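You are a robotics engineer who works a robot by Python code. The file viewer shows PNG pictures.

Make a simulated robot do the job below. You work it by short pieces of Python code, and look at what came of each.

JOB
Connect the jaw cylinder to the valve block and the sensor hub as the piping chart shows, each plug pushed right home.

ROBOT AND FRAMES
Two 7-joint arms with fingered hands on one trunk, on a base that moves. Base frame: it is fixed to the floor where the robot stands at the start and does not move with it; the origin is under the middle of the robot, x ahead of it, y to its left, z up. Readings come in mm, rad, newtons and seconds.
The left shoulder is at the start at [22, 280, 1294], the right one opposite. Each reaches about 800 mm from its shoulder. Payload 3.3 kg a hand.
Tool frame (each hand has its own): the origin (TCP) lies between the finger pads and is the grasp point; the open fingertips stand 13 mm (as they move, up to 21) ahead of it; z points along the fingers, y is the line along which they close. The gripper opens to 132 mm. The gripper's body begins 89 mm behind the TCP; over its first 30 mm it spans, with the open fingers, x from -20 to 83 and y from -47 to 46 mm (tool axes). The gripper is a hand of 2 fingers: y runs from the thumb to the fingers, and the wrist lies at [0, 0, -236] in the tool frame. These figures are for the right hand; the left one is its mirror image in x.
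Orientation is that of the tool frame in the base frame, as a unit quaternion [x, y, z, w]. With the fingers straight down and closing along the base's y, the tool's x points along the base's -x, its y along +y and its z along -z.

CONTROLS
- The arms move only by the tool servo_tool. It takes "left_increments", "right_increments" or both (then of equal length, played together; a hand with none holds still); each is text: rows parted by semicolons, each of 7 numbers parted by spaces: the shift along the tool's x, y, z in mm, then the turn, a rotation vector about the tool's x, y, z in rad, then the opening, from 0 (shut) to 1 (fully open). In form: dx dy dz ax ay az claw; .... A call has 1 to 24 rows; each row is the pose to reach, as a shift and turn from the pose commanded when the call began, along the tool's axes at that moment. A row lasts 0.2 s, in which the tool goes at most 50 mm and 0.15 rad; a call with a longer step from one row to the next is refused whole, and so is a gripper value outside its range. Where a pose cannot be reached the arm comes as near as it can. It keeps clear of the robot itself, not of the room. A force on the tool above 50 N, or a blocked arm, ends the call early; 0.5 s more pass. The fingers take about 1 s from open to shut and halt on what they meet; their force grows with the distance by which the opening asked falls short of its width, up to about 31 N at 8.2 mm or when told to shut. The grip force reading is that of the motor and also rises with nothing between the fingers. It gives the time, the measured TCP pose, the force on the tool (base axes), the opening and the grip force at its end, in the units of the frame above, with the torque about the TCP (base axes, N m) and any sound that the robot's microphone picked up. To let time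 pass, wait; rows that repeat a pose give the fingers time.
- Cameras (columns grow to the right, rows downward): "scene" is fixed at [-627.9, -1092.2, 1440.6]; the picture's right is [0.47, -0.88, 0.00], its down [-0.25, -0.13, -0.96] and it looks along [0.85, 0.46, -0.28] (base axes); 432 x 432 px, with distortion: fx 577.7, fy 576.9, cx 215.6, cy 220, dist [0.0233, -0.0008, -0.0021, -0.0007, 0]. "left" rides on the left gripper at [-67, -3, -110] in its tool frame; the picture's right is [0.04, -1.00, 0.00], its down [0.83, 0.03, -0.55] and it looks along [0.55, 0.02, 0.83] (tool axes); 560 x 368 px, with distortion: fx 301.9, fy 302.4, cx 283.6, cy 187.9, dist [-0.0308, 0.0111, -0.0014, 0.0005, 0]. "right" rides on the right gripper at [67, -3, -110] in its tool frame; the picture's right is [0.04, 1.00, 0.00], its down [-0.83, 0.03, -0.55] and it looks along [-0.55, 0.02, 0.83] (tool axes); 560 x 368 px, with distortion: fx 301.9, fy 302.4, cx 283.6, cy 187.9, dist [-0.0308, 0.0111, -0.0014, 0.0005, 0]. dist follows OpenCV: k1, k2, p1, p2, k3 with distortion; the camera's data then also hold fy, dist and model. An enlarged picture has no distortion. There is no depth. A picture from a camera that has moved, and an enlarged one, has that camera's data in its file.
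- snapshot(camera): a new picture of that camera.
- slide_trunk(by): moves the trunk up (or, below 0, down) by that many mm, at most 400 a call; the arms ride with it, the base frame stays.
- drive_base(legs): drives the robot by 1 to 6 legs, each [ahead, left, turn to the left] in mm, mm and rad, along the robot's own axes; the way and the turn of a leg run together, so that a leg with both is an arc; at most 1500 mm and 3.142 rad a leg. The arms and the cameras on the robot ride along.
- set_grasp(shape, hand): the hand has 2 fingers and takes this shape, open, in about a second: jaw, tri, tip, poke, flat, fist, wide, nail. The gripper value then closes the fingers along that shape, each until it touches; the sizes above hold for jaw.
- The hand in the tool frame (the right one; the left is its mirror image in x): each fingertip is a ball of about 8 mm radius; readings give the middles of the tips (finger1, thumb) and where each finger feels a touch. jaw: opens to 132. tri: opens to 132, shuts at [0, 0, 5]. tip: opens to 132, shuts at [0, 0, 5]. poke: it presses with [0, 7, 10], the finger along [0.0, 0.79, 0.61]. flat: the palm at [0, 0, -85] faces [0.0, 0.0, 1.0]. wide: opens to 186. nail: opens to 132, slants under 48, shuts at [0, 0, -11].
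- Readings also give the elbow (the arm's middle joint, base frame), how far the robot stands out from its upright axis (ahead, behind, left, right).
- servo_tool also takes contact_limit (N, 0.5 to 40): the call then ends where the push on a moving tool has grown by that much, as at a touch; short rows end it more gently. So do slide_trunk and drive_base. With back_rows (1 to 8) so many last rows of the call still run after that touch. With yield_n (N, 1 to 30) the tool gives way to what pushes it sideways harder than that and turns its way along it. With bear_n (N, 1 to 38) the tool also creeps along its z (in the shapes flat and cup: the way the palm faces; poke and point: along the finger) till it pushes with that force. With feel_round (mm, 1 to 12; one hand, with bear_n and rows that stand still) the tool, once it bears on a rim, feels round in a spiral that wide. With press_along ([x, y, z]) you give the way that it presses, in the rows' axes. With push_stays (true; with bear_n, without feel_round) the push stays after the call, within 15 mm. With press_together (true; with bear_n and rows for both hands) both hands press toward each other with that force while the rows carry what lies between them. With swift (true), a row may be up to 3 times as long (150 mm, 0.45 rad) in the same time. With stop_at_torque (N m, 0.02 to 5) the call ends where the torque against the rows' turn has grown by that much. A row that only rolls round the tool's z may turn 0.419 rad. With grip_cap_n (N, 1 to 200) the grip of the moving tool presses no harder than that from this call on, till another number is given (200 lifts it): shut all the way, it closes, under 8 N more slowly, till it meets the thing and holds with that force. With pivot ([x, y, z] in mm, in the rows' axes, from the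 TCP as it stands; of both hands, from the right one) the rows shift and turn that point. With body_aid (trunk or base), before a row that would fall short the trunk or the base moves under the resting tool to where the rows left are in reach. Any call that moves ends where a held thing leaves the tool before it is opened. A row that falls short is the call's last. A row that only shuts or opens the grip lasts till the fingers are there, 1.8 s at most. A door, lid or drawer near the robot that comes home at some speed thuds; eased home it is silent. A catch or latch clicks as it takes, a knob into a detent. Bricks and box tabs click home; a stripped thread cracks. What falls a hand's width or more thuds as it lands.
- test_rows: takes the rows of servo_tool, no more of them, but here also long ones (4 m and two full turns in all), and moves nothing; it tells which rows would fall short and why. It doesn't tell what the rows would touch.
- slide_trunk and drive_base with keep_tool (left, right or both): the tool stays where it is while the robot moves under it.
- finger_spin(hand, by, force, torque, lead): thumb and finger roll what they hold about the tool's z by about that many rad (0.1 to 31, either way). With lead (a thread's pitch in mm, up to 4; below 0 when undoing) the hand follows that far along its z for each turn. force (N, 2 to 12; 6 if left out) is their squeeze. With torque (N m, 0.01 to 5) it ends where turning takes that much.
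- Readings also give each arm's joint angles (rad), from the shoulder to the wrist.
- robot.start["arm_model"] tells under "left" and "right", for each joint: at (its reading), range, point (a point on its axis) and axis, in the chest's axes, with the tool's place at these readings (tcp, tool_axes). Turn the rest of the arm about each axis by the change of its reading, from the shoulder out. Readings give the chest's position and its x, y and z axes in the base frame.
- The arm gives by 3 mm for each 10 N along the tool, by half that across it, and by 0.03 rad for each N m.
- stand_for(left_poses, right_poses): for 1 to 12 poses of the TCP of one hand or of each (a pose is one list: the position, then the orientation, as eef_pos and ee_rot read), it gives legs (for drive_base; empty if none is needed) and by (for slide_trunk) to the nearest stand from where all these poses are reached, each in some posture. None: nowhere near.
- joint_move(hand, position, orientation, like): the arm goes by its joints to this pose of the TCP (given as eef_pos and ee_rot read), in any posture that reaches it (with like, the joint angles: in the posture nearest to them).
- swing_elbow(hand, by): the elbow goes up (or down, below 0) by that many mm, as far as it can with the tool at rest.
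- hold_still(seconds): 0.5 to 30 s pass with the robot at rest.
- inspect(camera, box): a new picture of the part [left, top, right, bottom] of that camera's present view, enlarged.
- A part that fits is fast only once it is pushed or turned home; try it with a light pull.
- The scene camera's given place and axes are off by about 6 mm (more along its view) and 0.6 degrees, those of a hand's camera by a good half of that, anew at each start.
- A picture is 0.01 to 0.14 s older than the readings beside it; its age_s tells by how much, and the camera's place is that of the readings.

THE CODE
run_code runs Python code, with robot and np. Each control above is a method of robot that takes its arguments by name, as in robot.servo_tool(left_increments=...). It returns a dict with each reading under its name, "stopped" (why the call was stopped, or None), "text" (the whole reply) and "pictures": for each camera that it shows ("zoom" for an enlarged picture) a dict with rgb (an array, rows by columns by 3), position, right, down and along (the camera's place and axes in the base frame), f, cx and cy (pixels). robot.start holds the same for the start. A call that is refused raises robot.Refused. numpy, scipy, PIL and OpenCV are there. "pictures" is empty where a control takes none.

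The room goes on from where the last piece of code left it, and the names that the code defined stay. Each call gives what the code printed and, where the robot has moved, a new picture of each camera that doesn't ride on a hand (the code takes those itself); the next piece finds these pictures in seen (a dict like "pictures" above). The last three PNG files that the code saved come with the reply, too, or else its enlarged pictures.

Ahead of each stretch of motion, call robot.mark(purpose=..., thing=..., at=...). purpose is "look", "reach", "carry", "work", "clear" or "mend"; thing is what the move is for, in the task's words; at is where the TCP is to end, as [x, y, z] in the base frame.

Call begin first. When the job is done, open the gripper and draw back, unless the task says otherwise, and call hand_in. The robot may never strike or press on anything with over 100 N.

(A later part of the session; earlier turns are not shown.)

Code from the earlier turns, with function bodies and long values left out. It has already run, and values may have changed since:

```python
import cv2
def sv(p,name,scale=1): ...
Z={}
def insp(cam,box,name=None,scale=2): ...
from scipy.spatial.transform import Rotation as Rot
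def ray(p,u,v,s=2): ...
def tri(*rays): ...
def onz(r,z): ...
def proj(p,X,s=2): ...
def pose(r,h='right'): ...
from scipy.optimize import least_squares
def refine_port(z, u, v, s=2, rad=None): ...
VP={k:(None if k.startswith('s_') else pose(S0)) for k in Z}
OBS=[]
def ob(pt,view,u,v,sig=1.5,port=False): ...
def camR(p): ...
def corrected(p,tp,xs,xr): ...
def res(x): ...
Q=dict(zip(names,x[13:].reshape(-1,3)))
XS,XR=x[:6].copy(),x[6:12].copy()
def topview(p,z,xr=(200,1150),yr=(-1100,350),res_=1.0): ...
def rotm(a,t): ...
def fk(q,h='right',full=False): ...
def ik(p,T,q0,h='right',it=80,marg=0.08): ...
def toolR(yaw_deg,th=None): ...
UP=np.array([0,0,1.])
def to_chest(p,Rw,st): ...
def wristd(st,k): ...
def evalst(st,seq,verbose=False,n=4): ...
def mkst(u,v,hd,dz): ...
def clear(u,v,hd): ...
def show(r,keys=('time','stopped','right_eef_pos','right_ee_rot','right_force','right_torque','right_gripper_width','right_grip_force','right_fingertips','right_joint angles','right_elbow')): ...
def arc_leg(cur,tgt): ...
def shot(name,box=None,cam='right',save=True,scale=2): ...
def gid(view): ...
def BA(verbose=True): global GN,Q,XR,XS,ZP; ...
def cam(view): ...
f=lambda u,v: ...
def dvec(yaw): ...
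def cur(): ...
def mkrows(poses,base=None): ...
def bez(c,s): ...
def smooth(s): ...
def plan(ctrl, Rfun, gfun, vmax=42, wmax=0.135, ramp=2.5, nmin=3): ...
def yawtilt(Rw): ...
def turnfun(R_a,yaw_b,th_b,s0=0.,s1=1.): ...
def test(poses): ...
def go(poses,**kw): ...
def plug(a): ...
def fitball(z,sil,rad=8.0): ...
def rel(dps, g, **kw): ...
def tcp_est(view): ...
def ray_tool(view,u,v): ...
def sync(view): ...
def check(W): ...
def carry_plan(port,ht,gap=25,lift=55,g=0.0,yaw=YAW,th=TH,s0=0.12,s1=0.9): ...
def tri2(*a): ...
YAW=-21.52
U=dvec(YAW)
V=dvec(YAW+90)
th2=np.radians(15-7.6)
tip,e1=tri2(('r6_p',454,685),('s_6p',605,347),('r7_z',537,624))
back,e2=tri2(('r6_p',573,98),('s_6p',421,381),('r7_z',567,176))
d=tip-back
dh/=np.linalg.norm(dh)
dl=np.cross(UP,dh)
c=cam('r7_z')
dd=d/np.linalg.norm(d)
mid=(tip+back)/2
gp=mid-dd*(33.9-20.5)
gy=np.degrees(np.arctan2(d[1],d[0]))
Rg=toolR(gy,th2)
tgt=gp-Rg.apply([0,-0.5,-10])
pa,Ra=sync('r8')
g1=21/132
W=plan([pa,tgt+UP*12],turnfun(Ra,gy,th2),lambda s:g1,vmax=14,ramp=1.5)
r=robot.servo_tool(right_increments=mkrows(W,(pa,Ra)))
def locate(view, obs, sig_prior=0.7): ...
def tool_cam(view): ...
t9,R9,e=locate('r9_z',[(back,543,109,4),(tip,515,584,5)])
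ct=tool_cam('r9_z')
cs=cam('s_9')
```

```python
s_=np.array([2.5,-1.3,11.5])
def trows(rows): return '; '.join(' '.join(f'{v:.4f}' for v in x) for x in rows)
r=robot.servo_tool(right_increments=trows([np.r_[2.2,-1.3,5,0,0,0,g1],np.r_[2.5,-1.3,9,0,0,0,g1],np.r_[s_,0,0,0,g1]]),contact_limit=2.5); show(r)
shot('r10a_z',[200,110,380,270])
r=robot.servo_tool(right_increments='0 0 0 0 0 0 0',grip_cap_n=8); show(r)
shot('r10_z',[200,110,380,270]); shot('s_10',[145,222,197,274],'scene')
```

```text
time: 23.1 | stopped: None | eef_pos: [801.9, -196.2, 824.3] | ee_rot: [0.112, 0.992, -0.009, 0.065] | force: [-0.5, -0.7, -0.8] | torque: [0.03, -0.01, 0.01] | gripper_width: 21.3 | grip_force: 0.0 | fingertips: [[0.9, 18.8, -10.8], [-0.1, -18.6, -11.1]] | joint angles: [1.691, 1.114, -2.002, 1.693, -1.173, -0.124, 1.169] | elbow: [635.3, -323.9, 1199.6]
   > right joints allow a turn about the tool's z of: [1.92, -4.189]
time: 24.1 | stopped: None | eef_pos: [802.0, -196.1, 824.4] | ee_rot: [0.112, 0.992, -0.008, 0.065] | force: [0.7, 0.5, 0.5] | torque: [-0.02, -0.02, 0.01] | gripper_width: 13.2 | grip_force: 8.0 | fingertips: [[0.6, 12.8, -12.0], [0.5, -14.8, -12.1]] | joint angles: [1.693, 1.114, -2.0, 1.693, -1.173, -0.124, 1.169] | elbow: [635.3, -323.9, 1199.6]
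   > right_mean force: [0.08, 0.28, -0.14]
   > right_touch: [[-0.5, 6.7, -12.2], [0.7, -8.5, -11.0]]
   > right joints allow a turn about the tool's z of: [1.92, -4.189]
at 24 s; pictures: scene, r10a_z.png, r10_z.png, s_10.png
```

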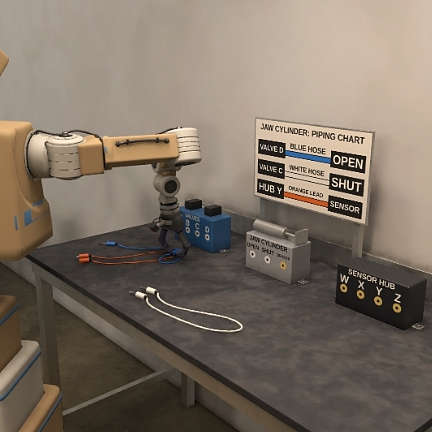

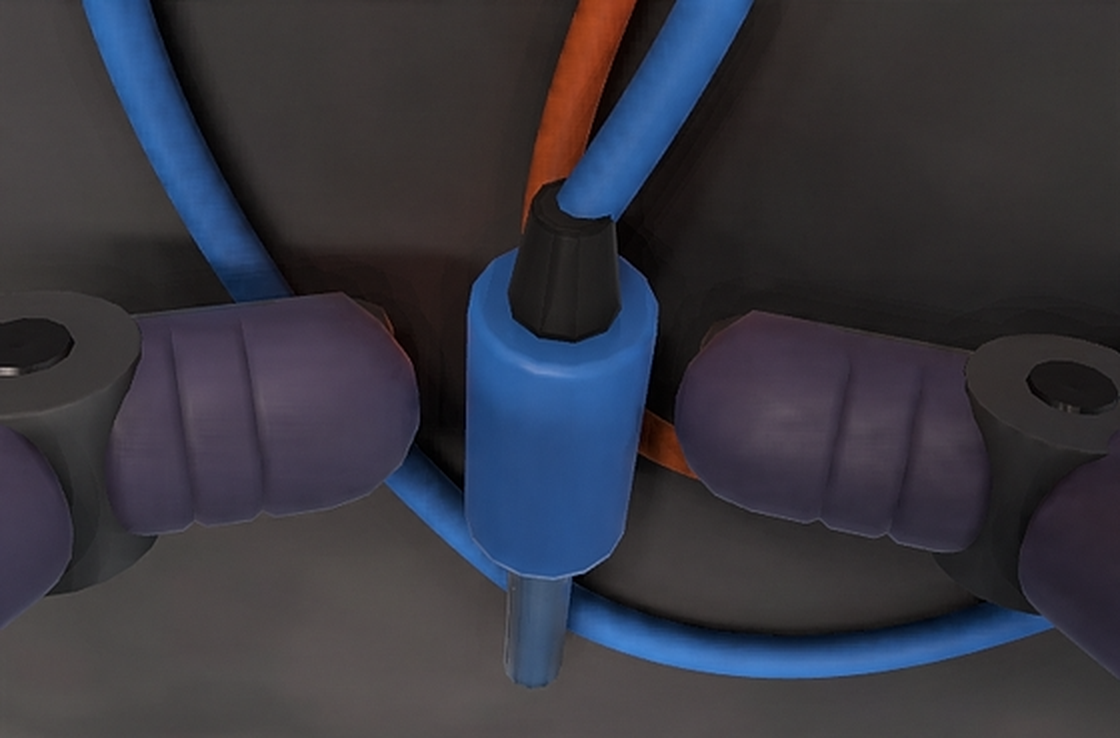

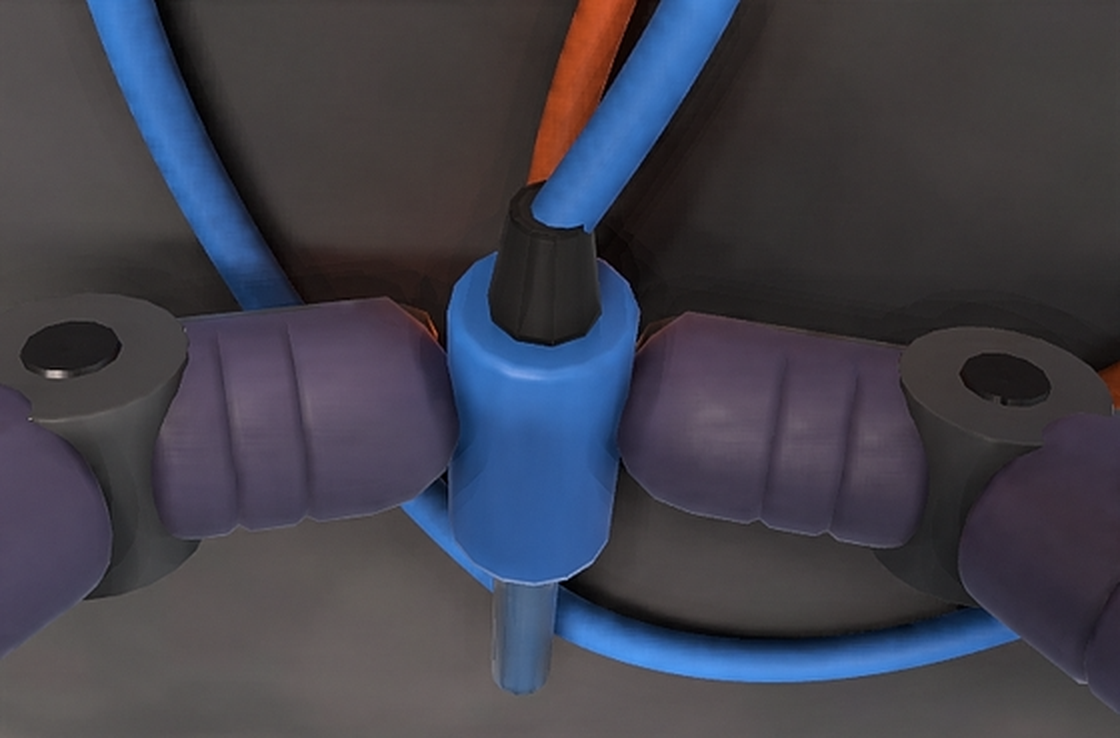

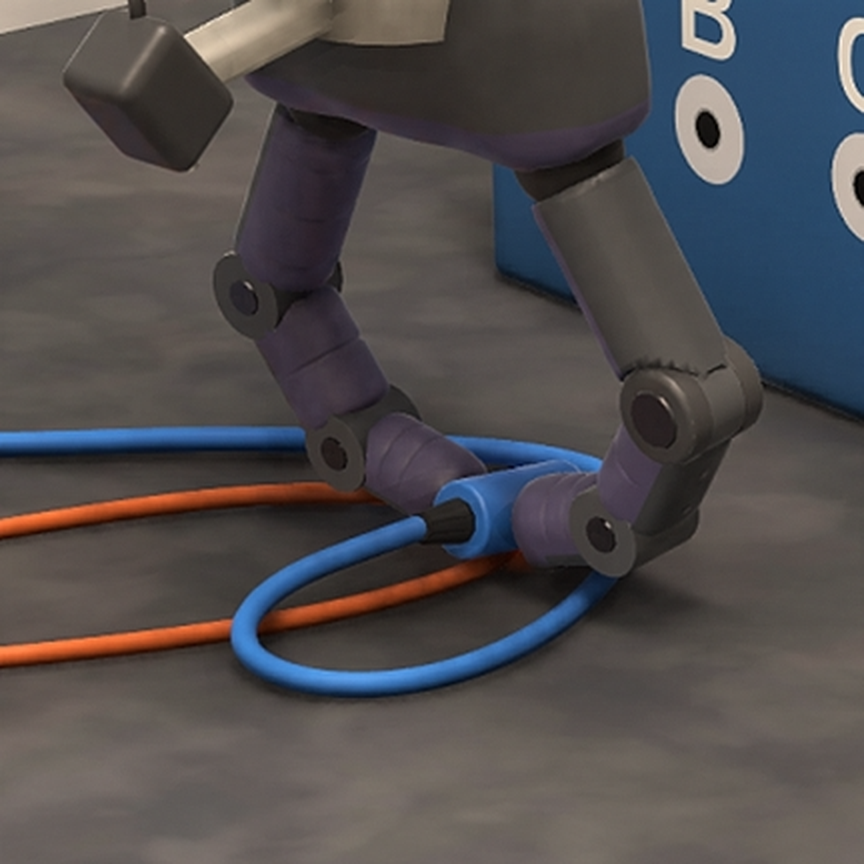

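```python
t10,R10,e=locate('r10a_z',[(back,570,203,4),(tip,532,676,5)]); print(t10,e)
ct=tool_cam('r10_z')
def on_plane(r_,P0,n): o,d_=r_; return o+d_*((P0-o)@n)/(d_@n)
nrm=R10.inv().apply(np.cross(dd,np.cross(UP,dd))); P0=R10.inv().apply(gp-t10)
hb=on_plane(ray(ct,547,208),P0,nrm); ht=on_plane(ray(ct,519,683),P0,nrm); print(P0,hb,ht,np.linalg.norm(ht-hb))
def held_angles(hb,ht):
    a=(ht-hb)/np.linalg.norm(ht-hb); return np.degrees(np.arctan2(a[2],-a[0])),np.degrees(np.arcsin(a[1]))
print(held_angles(hb,ht))
th3=np.radians(held_angles(hb,ht)[0])
W=carry_plan('D',ht,gap=20,lift=28,th=th3,yaw=YAW-held_angles(hb,ht)[1],s0=0.15,s1=0.9)
pa,Ra=cur(); end=W[-1][0]
W=plan([pa,pa+UP*45,end-U*22+UP*4,end],turnfun(Ra,YAW-held_angles(hb,ht)[1],th3,0.12,0.9),lambda s:0,vmax=20)
check(W); t=test(W)
robot.mark(purpose='carry',thing='blue hose plug to valve port D',at=list(end.round()))
r=go(W); print(end)
shot('r11_z',[200,120,380,300]); shot('s_11',[177,212,229,264],'scene')
```

```text
[ 804.49 -195.4   823.21] [ 0.94  1.46 -0.2   0.43  0.86  0.46 -1.35]
[-0.11 -0.06 -9.55] [ 19.99  -1.99 -14.99] [-49.67  -1.7    3.87] 72.17221762595292
(np.float64(15.153885766448955), np.float64(0.2364116671630173))
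nearest to the faces 24.0 camera over table 86.3
6 rows: every row is in reach
right fingertips at the last pose, as now bent (base frame): [[827.0, -224.0, 871.0], [816.0, -250.0, 871.0]]
time: 25.8 | stopped: None | eef_pos: [825.5, -238.1, 858.9] | ee_rot: [0.187, 0.973, -0.025, 0.13] | force: [0.5, 0.8, -0.5] | torque: [-0.02, -0.01, 0.0] | gripper_width: 10.5 | grip_force: 8.3 | fingertips: [[0.6, 11.5, -12.3], [0.1, -14.1, -12.1]] | joint angles: [1.803, 1.21, -2.012, 1.737, -1.236, -0.222, 1.264] | elbow: [615.8, -349.8, 1206.2]
   > right_touch: [[-1.8, 7.4, -6.8], [-0.8, -7.5, -7.1]]
   > right joints allow a turn about the tool's z of: [1.745, -4.363]
[ 823.99 -236.42  861.46]
at 26 s; pictures: scene, r11_z.png, s_11.png
```

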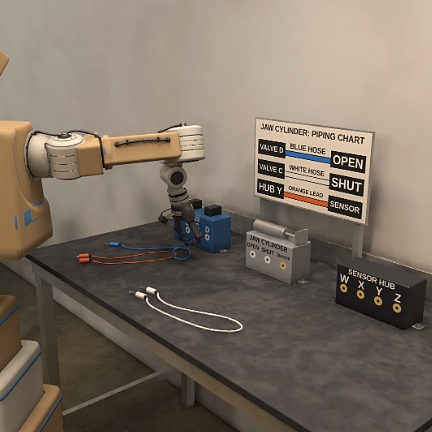

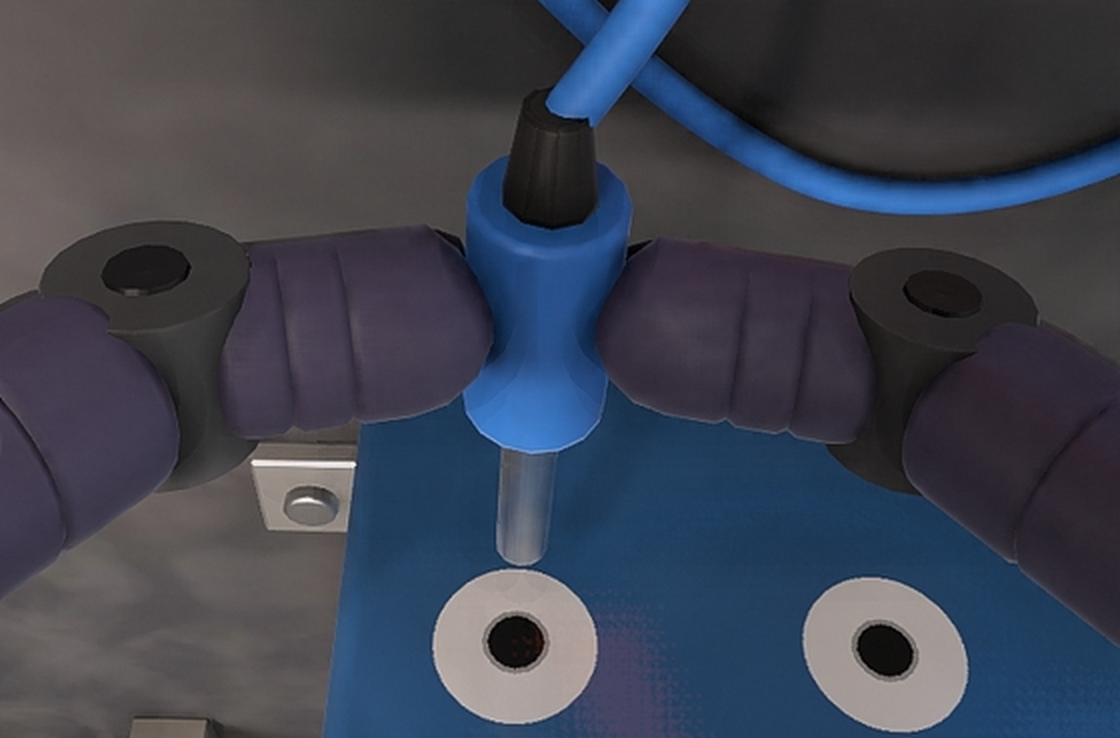

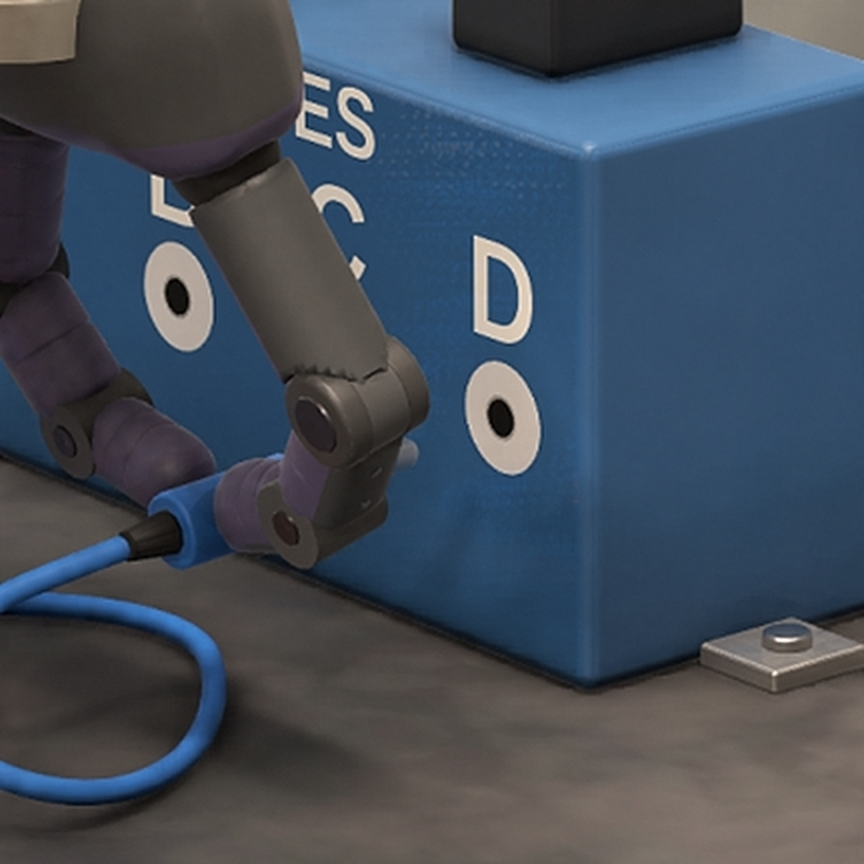

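```python
shot('r12_z',[200,120,380,300]); shot('s_12',[177,212,229,264],'scene')
uD=refine_port(Z['r11_z'],516,641,rad=25); uC=refine_port(Z['r11_z'],885,650,rad=25)
t11,R11,e=locate('r11_z',[(Q['D'],*uD,1),(Q['C'],*uC,1)]); print(t11,e,tcp_est('r11_z')[0])
def cam_at(view,t):
    c=corrected(Z[view],VP[view],XS,XR); c=dict(c); c['position']=c['position']+(t-tcp_est(view)[0]); return c
c=cam_at('r11_z',t11); cs=cam('s_11'); print(proj(cs,Q['D']))
tip,e1=tri(ray(c,522,555),ray(cs,414,453)); back,e2=tri(ray(c,552,107),ray(cs,128,545))
def uvz(X): return np.array([X@U,X@V,X[2]])
def report(tip,back,port):
    d=uvz(tip-back); print('tip-port',uvz(tip-Q[port]),'len',np.linalg.norm(d).round(1),'yaw',np.degrees(np.arctan2(d[1],d[0])).round(1),'pitch',np.degrees(np.arctan2(d[2],d[0])).round(1))
print(e1,e2); report(tip,back,'D'); print(R11.inv().apply(back-t11),R11.inv().apply(tip-t11))
```

```text
[ 827.23 -237.56  859.77] [ 1.45  0.03 -0.59  1.1  -0.01 -1.01  0.1 ] [ 826.92 -237.07  861.46]
[500.38 417.7 ]
[0.5, 0.5] [0.3, 0.3]
tip-port [-20.8    0.1   -2.25] len 68.7 yaw -0.3 pitch 3.2
[ 21.71  -1.68 -10.98] [-45.43  -1.74   3.36]
at 26 s; pictures: r12_z.png, s_12.png
```

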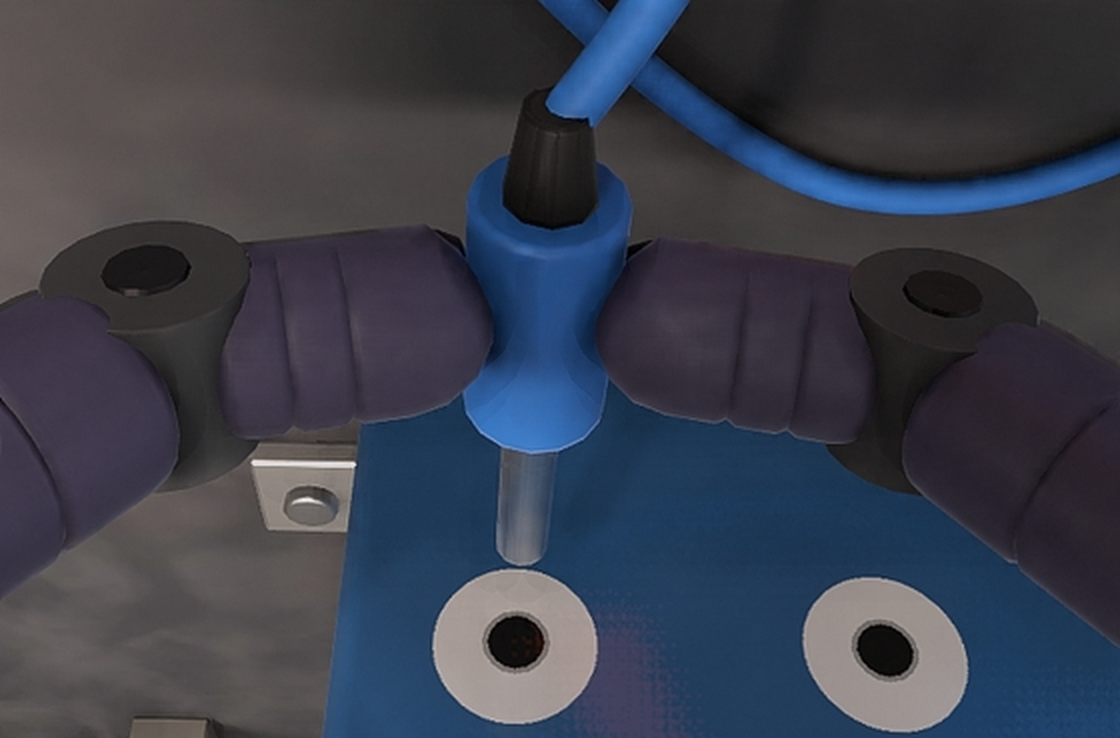

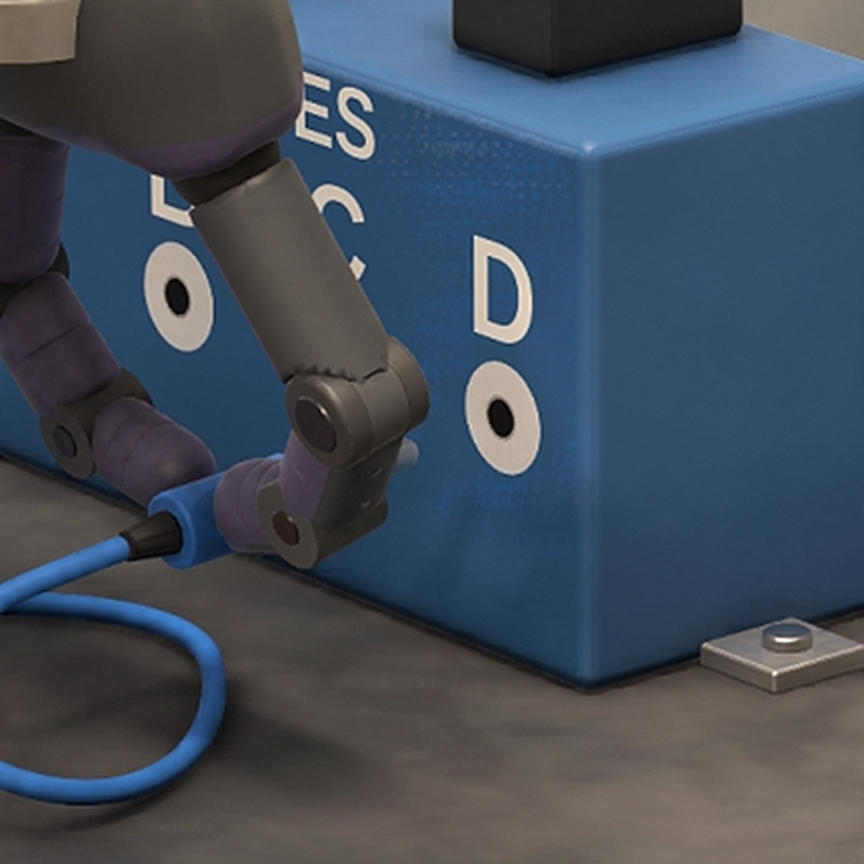

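```python
def align_rows(t,Rt,tip,back,port,gap,n=3,g=0.0,extra=np.zeros(3),fyaw=1.0,fpitch=1.0):
    d=uvz(tip-back); dy=np.arctan2(d[1],d[0]); dp=np.arctan2(d[2],np.hypot(d[0],d[1]))
    rv=(Rot.from_rotvec(V*dp*fpitch)*Rot.from_rotvec(-UP*dy*fyaw)).as_rotvec(); goal=Q[port]-U*gap+extra; out=[]
    for s in np.linspace(0,1,n+1)[1:]:
        k=min(1,s*1.5); dR=Rot.from_rotvec(rv*k); e=goal-tip
        ptip=tip+U*(e@U)*(1-(1-s)**1.4)+(e-U*(e@U))*k
        out.append((ptip+dR.apply(t-tip),dR*Rt,g))
    return mkrows(out,(t,Rt))
robot.mark(purpose='work',thing='blue hose plug into valve port D',at=list((t11+U*50).round()))
r=robot.servo_tool(right_increments=align_rows(t11,R11,tip,back,'D',6)); show(r)
shot('r13_z',[200,120,380,300]); shot('s_13',[177,212,229,264],'scene')
```

```text
time: 26.7 | stopped: None | eef_pos: [838.0, -242.4, 864.0] | ee_rot: [0.184, 0.977, -0.018, 0.102] | force: [0.2, -0.2, -0.8] | torque: [0.02, 0.0, 0.0] | gripper_width: 10.5 | grip_force: 8.4 | fingertips: [[0.6, 11.5, -12.3], [0.1, -14.1, -12.1]] | joint angles: [1.808, 1.175, -2.004, 1.6, -1.244, -0.119, 1.162] | elbow: [621.8, -340.7, 1210.5]
   > right_touch: [[-1.6, 6.8, -7.0], [-0.8, -7.8, -7.3]]
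   > right joints allow a turn about the tool's z of: [1.92, -4.189]
at 27 s; pictures: scene, r13_z.png, s_13.png
```

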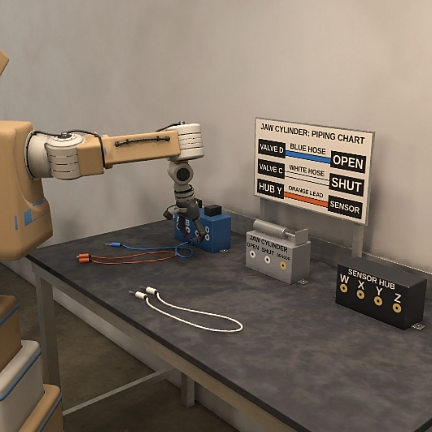

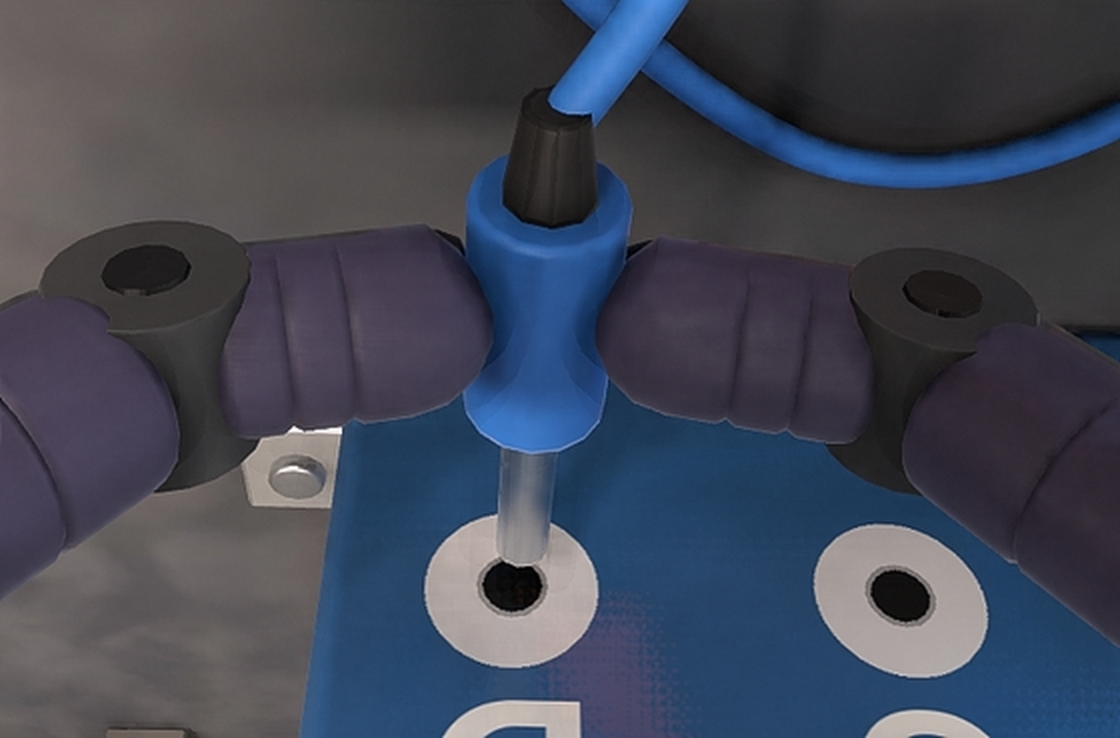

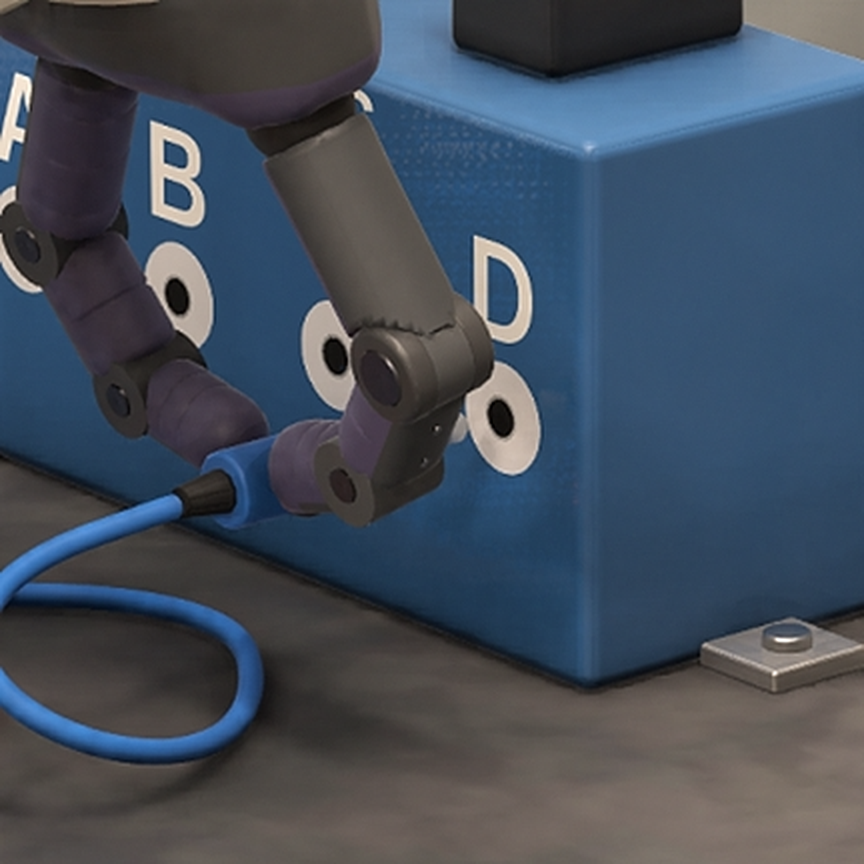

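```python
def ring_centre(z,u,v,rad,s=2,exclude=None):
    # ellipse fit on the outer edge of the port's light ring, robust to the pin covering a part
    g=z['rgb'].astype(float); g=g[...,0]; u0=(u+.5)/s-.5; v0=(v+.5)/s-.5; r0=rad/s; pts_=[]
    for a in np.linspace(0,2*np.pi,90,endpoint=False):
        rr=np.linspace(0.6*r0,1.35*r0,80); xs=u0+rr*np.cos(a); ys=v0+rr*np.sin(a)
        val=cv2.remap(g.astype(np.float32),xs.astype(np.float32)[None],ys.astype(np.float32)[None],cv2.INTER_LINEAR)[0]
        gr=-np.gradient(cv2.GaussianBlur(val[None],(7,1),1.5)[0]); i=gr.argmax()
        if gr[i]>1.0: pts_.append((xs[i],ys[i]))
    pts_=np.array(pts_,np.float32)
    for it in range(6):
        (cx,cy),(a_,b_),an=cv2.fitEllipse(pts_); c_,s_=np.cos(np.radians(an)),np.sin(np.radians(an)); q=pts_-[cx,cy]
        e=np.abs(np.hypot((q@[c_,s_])/(a_/2),(q@[-s_,c_])/(b_/2))-1)*r0; pts_=pts_[e<max(0.5,np.percentile(e,85))]
    return (cx+.5)*s-.5,(cy+.5)*s-.5
uC=refine_port(Z['r13_z'],900,595,rad=25); print(uC,ring_centre(Z['r13_z'],900,600,82),ring_centre(Z['r13_z'],512,591,82), 'before',uD,ring_centre(Z['r11_z'],515,646,80))
uD2=np.array(ring_centre(Z['r13_z'],512,591,82))+(np.array(uD)-ring_centre(Z['r11_z'],515,646,80))
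t13,R13,e=locate('r13_z',[(Q['D'],*uD2,1.5),(Q['C'],*uC,1)]); print(t13,e)
c=cam_at('r13_z',t13); cs=cam('s_13')
hb,ht=R11.inv().apply(back-t11),R11.inv().apply(tip-t11)
report(t13+R13.apply(ht),t13+R13.apply(hb),'D')
tip,e1=tri(ray(c,522,554),ray(cs,467,429)); back,e2=tri(ray(c,552,106),ray(cs,181,502)); report(tip,back,'D'); print(e1,e2)
```

```text
(np.float64(899.9566022544284), np.float64(595.4792002147075)) (900.347900390625, 600.4170532226562) (510.92694091796875, 590.2650146484375) before (np.float64(515.5446825827455), np.float64(641.6115301139447)) (514.6632080078125, 645.958251953125)
[ 838.55 -241.7   863.85] [ 0.82  0.38 -0.85  1.08 -0.7  -0.61  0.44]
tip-port [-8.31  0.73 -0.77] len 68.7 yaw 0.1 pitch -0.2
tip-port [-7.15  0.84 -0.66] len 69.6 yaw 0.3 pitch -0.2
[0.4, 0.4] [0.2, 0.2]
at 27 s; pictures: none, as the robot has not moved
```

```python
corr=-V*0.8+UP*0.7
r=rel([corr+U*s for s in (3.5,7.5,12,17,22,27,32,36,39)],0.0,contact_limit=6)
shot('r14_z',[200,120,380,300]); shot('s_14',[177,212,229,264],'scene')
print(uvz(sync('r14_z')[0]-t13))
```

```text
time: 29.0 | stopped: None | eef_pos: [873.6, -258.5, 864.7] | ee_rot: [0.184, 0.977, -0.019, 0.103] | force: [-3.1, 0.7, -0.6] | torque: [0.0, -0.01, 0.01] | gripper_width: 10.5 | grip_force: 8.5 | fingertips: [[-0.4, 12.4, -10.9], [0.3, -12.7, -12.3]] | joint angles: [1.782, 1.1, -2.009, 1.363, -1.208, -0.04, 1.016] | elbow: [639.4, -323.2, 1213.5]
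   > right_touch: [[3.1, 5.9, -4.8], [2.5, -8.7, -5.3]]
   > right joints allow a turn about the tool's z of: [2.094, -4.189]
[38.64 -2.32  0.14]
at 29 s; pictures: scene, r14_z.png, s_14.png
```

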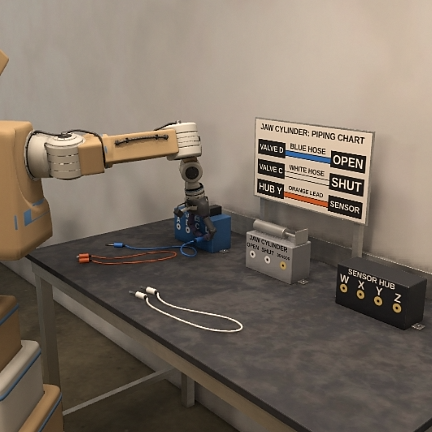

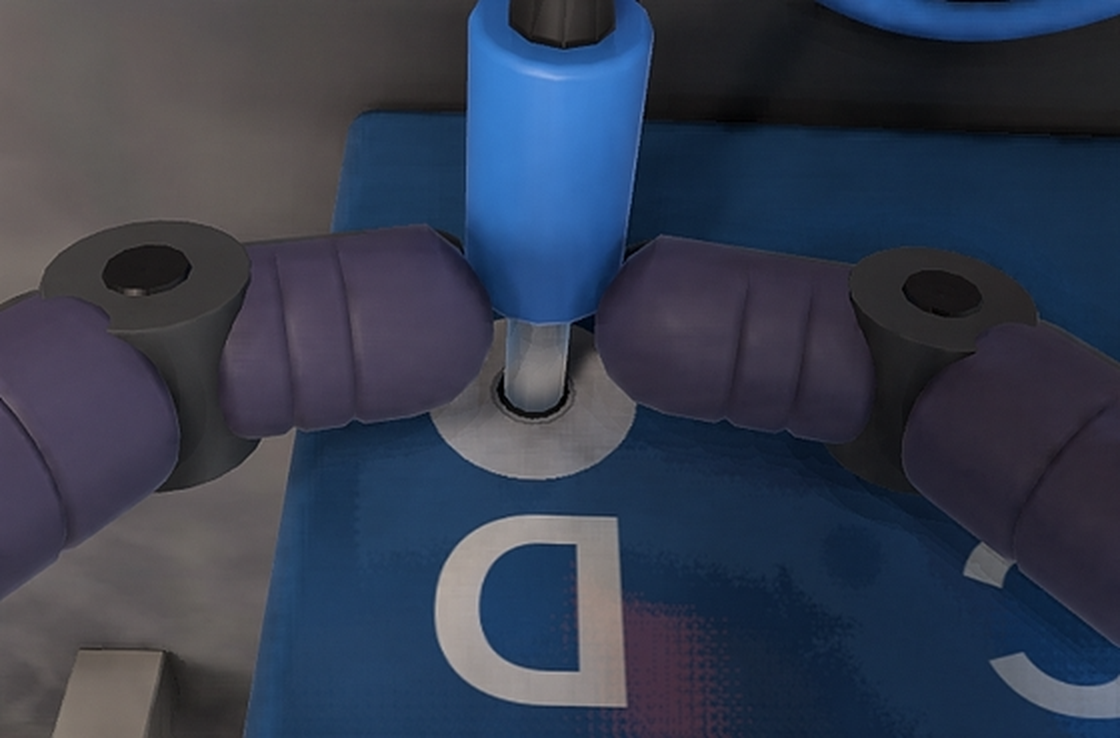

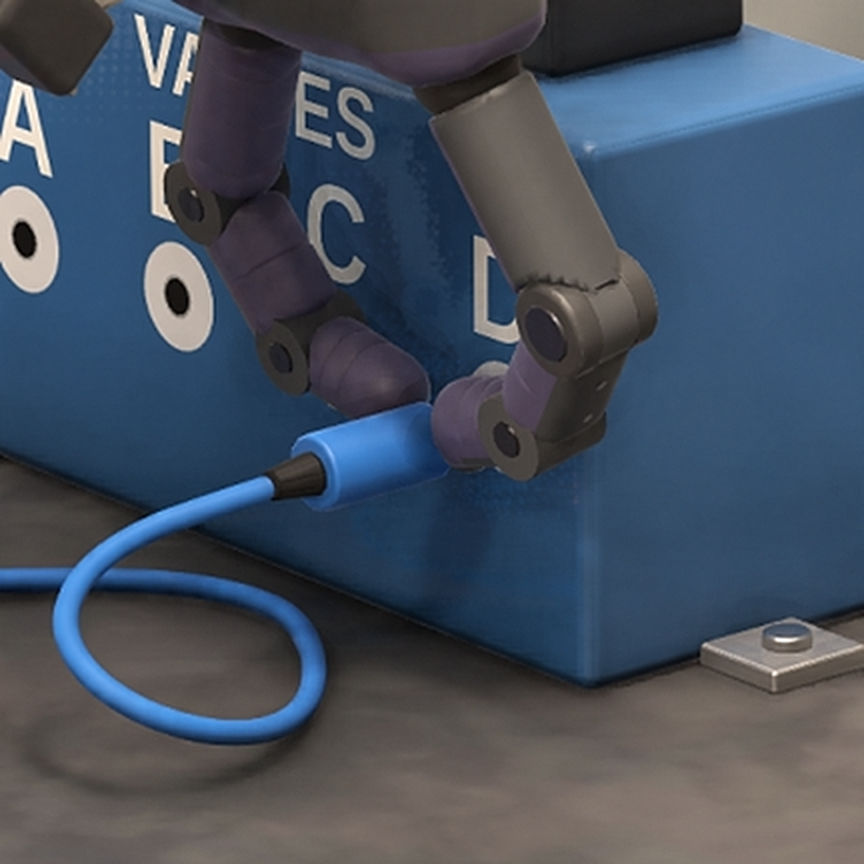

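```python
def axis_depth(view_cam,u,v,port):
    # where along the port's axis a picture point lies (negative: in front of the face), and how far off the axis
    o,d_=ray(view_cam,u,v); A=np.array([d_,-U]).T; s=np.linalg.lstsq(A,Q[port]-o,rcond=None)[0]; return s[1], uvz(o+d_*s[0]-Q[port])
print(axis_depth(cam('s_14'),273,485,'D'))
t14,R14,e=locate('r14_z',[(Q['D'],535,393,3)]); print(t14,e,'balls',uvz(t14+R14.apply([0,-1,-12])-Q['D']))
```

```text
(np.float64(-55.604467819472454), array([-55.6 ,  -0.56,  -1.29]))
[ 874.23 -257.13  864.32] [0.84 1.29 0.47 0.68 0.28] balls [-17.1    0.05   5.35]
at 29 s; pictures: none, as the robot has not moved
```

```python
robot.mark(purpose='mend',thing='blue hose plug in valve port D',at=list((t14-U*21.5).round()))
g2=16/132
r=rel([np.zeros(3),-U*5,-U*15,-U*21.5],[g2]*4)
shot('r15_z',[200,120,380,300]); shot('s_15',[177,212,229,264],'scene')
```

```text
time: 31.2 | stopped: None | eef_pos: [854.6, -250.8, 864.5] | ee_rot: [0.184, 0.977, -0.019, 0.103] | force: [-0.8, 0.0, -0.4] | torque: [0.0, 0.02, 0.01] | gripper_width: 15.3 | grip_force: 0.1 | fingertips: [[0.2, 16.0, -9.7], [0.6, -16.0, -11.0]] | joint angles: [1.791, 1.148, -1.991, 1.497, -1.234, -0.091, 1.093] | elbow: [630.3, -334.9, 1210.9]
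   > right joints allow a turn about the tool's z of: [1.92, -4.189]
at 31 s; pictures: scene, r15_z.png, s_15.png
```

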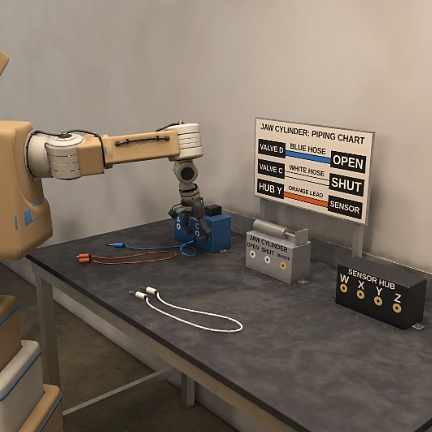

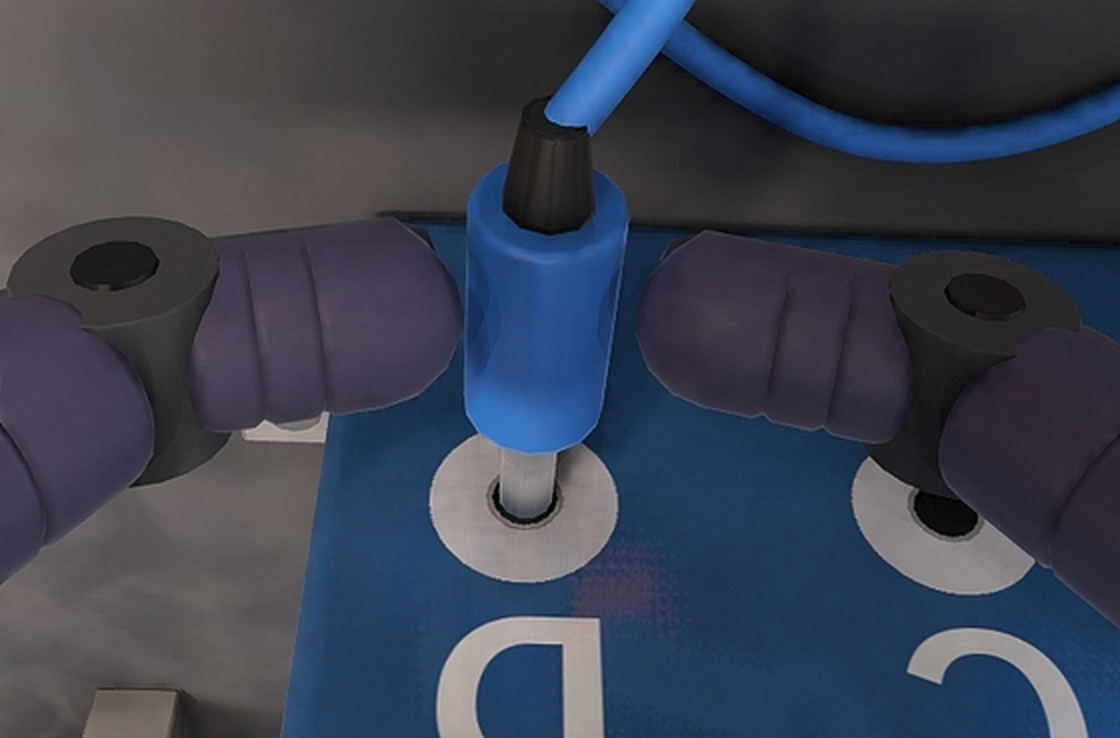

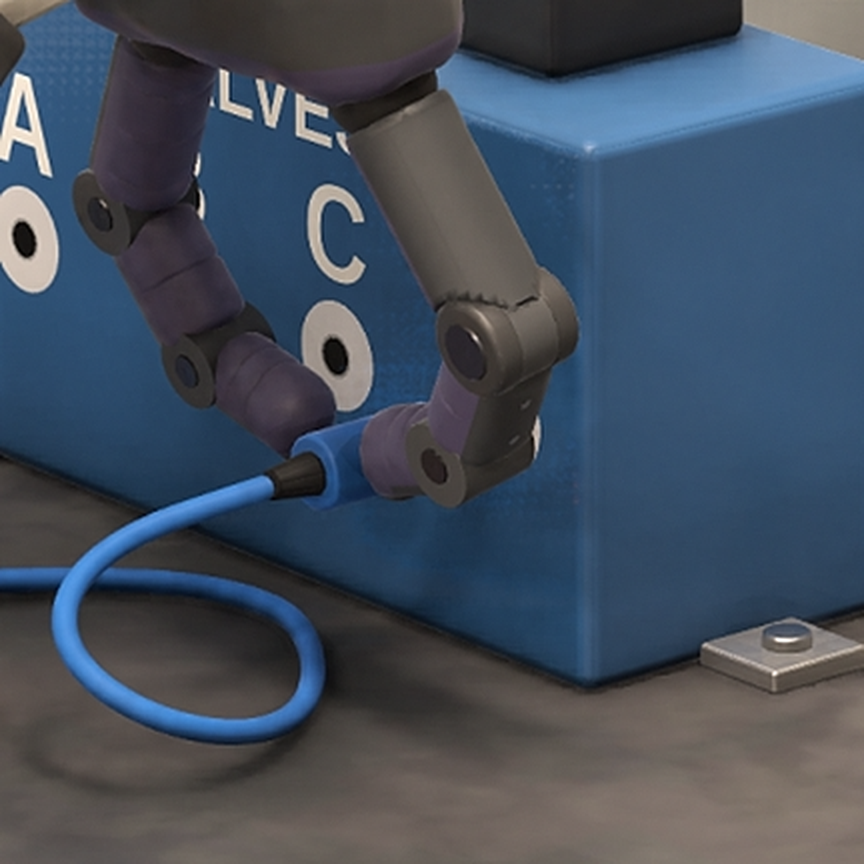

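```python
robot.mark(purpose='work',thing='blue hose plug into valve port D',at=list((t14-U*3).round()))
r=robot.servo_tool(right_increments='0 0 0 0 0 0 0',grip_cap_n=200); show(r)
shot('r16a_z',[200,120,380,300])
r=rel([U*s for s in (3,6,9)],0.0,contact_limit=20)
shot('r16_z',[200,120,380,300]); shot('s_16',[177,212,229,264],'scene')
```

```text
time: 32.3 | stopped: None | eef_pos: [854.5, -250.9, 864.6] | ee_rot: [0.184, 0.977, -0.019, 0.103] | force: [-0.4, 0.8, 0.5] | torque: [0.0, 0.01, 0.0] | gripper_width: 7.8 | grip_force: 31.0 | fingertips: [[-0.2, 12.6, -10.9], [0.3, -12.9, -10.8]] | joint angles: [1.791, 1.147, -1.991, 1.497, -1.234, -0.091, 1.093] | elbow: [630.3, -334.9, 1210.9]
   > right_mean force: [-0.21, -0.09, 0.24]
   > right_touch: [[-4.5, 7.1, -4.2], [-4.2, -8.1, -3.5]]
   > right joints allow a turn about the tool's z of: [1.92, -4.189]
time: 33.3 | stopped: None | eef_pos: [859.8, -252.4, 865.4] | ee_rot: [0.183, 0.978, -0.02, 0.101] | force: [-5.9, 2.6, -0.3] | torque: [0.0, -0.02, 0.0] | gripper_width: 6.8 | grip_force: 31.1 | fingertips: [[-0.2, 12.6, -10.9], [0.3, -12.9, -10.8]] | joint angles: [1.785, 1.131, -1.991, 1.449, -1.23, -0.072, 1.063] | elbow: [629.8, -329.5, 1214.3]
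   > right_touch: [[-3.8, 7.2, -4.1], [-4.8, -8.2, -3.8]]
   > right joints allow a turn about the tool's z of: [1.92, -4.189]
at 33 s; pictures: scene, r16a_z.png, r16_z.png, s_16.png
```

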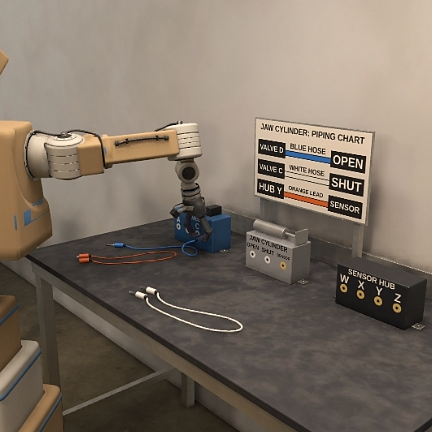

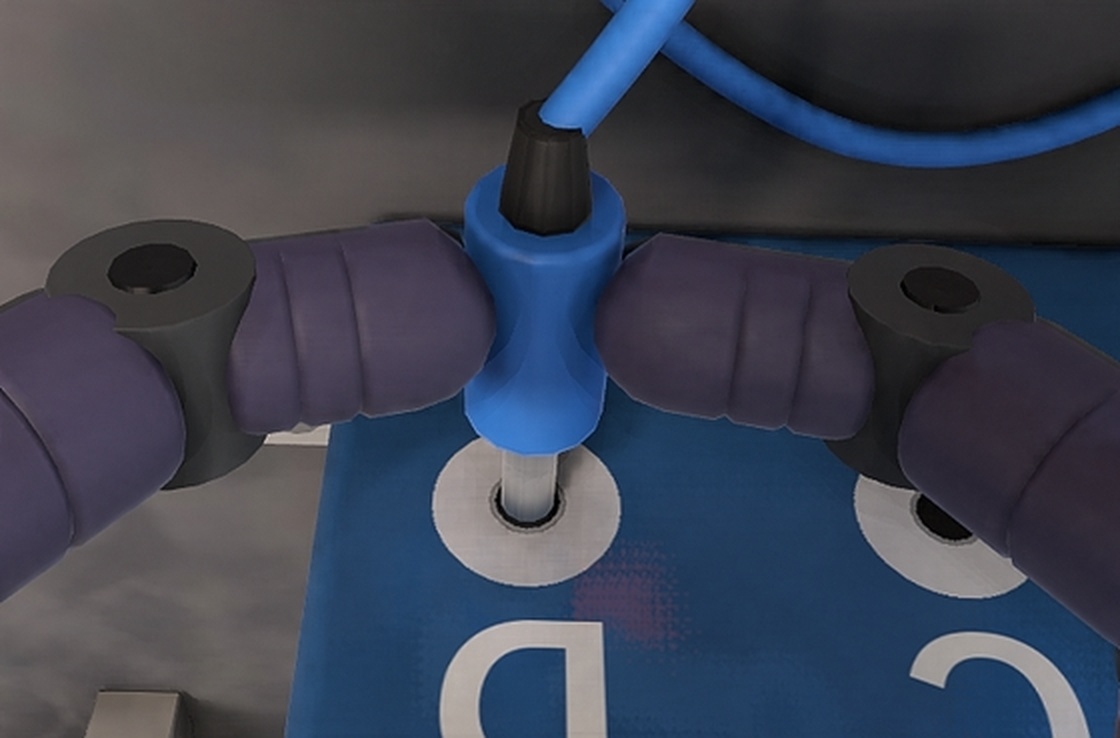

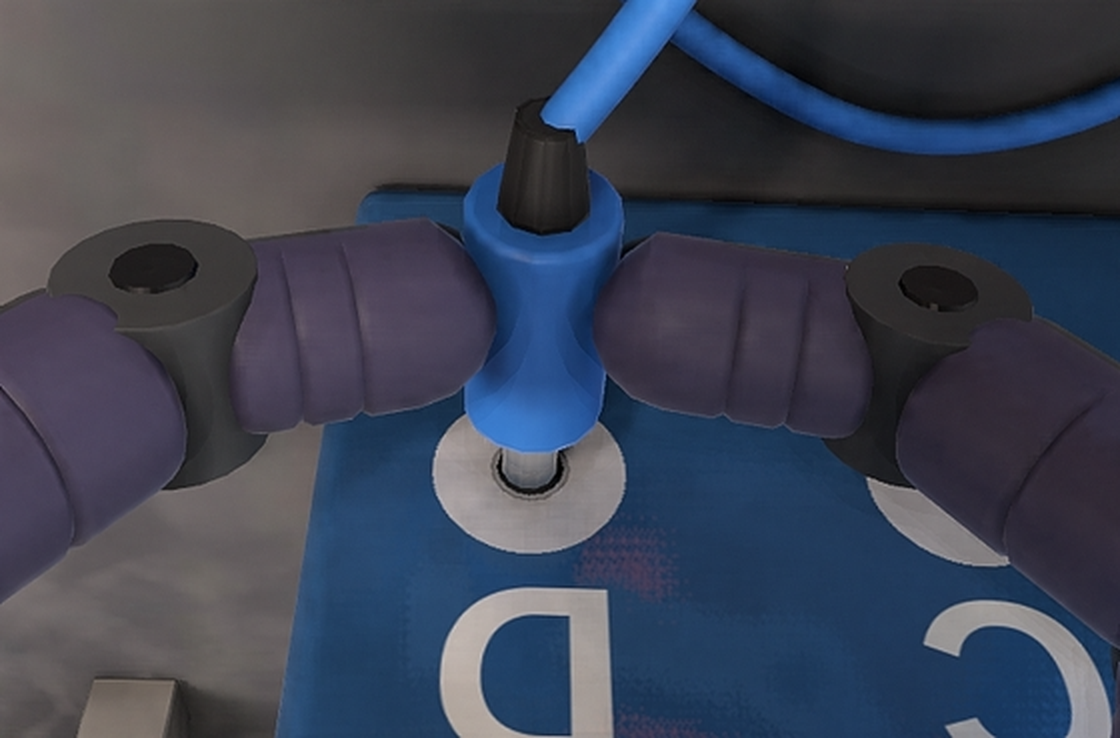

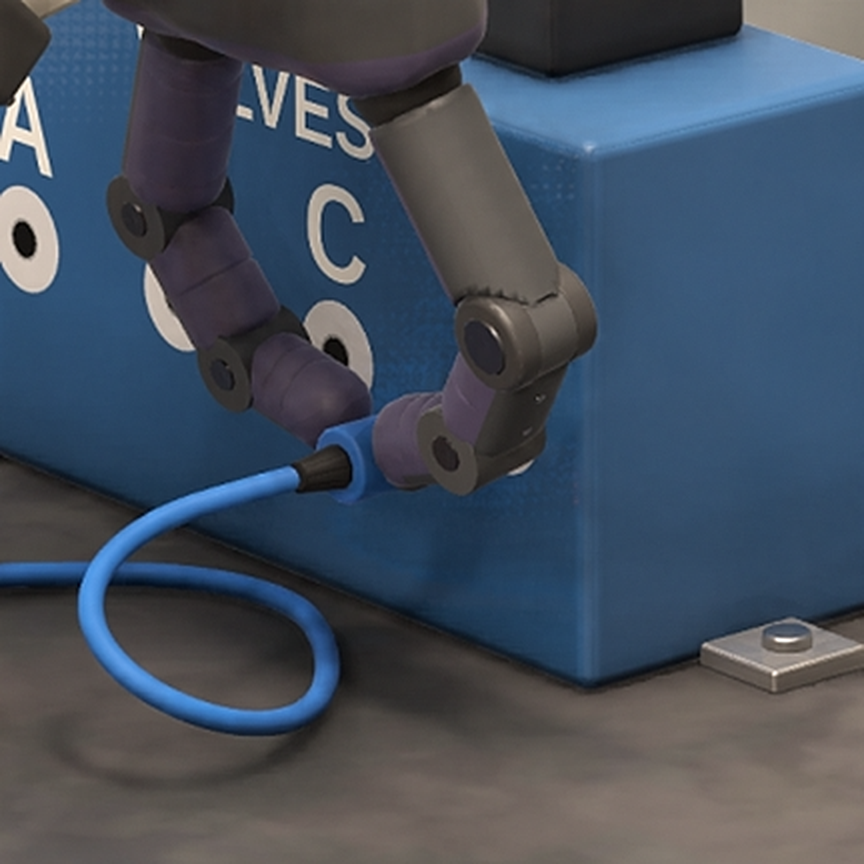

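```python
print(axis_depth(cam('s_16'),297,477,'D'))
r=rel([U*s for s in (3,6,9,11,13,14.5)],0.0,contact_limit=12)
shot('r17_z',[200,120,380,300]); shot('s_17',[177,212,229,264],'scene')
```

```text
(np.float64(-49.76804508394109), array([-49.77,  -0.44,  -1.02]))
time: 34.9 | stopped: None | eef_pos: [872.2, -257.4, 865.7] | ee_rot: [0.184, 0.978, -0.02, 0.1] | force: [-11.1, 3.6, 1.0] | torque: [-0.04, -0.04, -0.03] | gripper_width: 6.3 | grip_force: 31.1 | fingertips: [[-0.2, 12.6, -10.9], [0.3, -12.9, -10.8]] | joint angles: [1.773, 1.096, -1.995, 1.354, -1.216, -0.04, 1.012] | elbow: [638.5, -322.6, 1210.0]
   > right_touch: [[-2.0, 7.0, -4.4], [-4.7, -7.9, -4.1]]
   > right joints allow a turn about the tool's z of: [2.094, -4.189]
   > heard: snap
at 35 s; pictures: scene, r17_z.png, s_17.png
```

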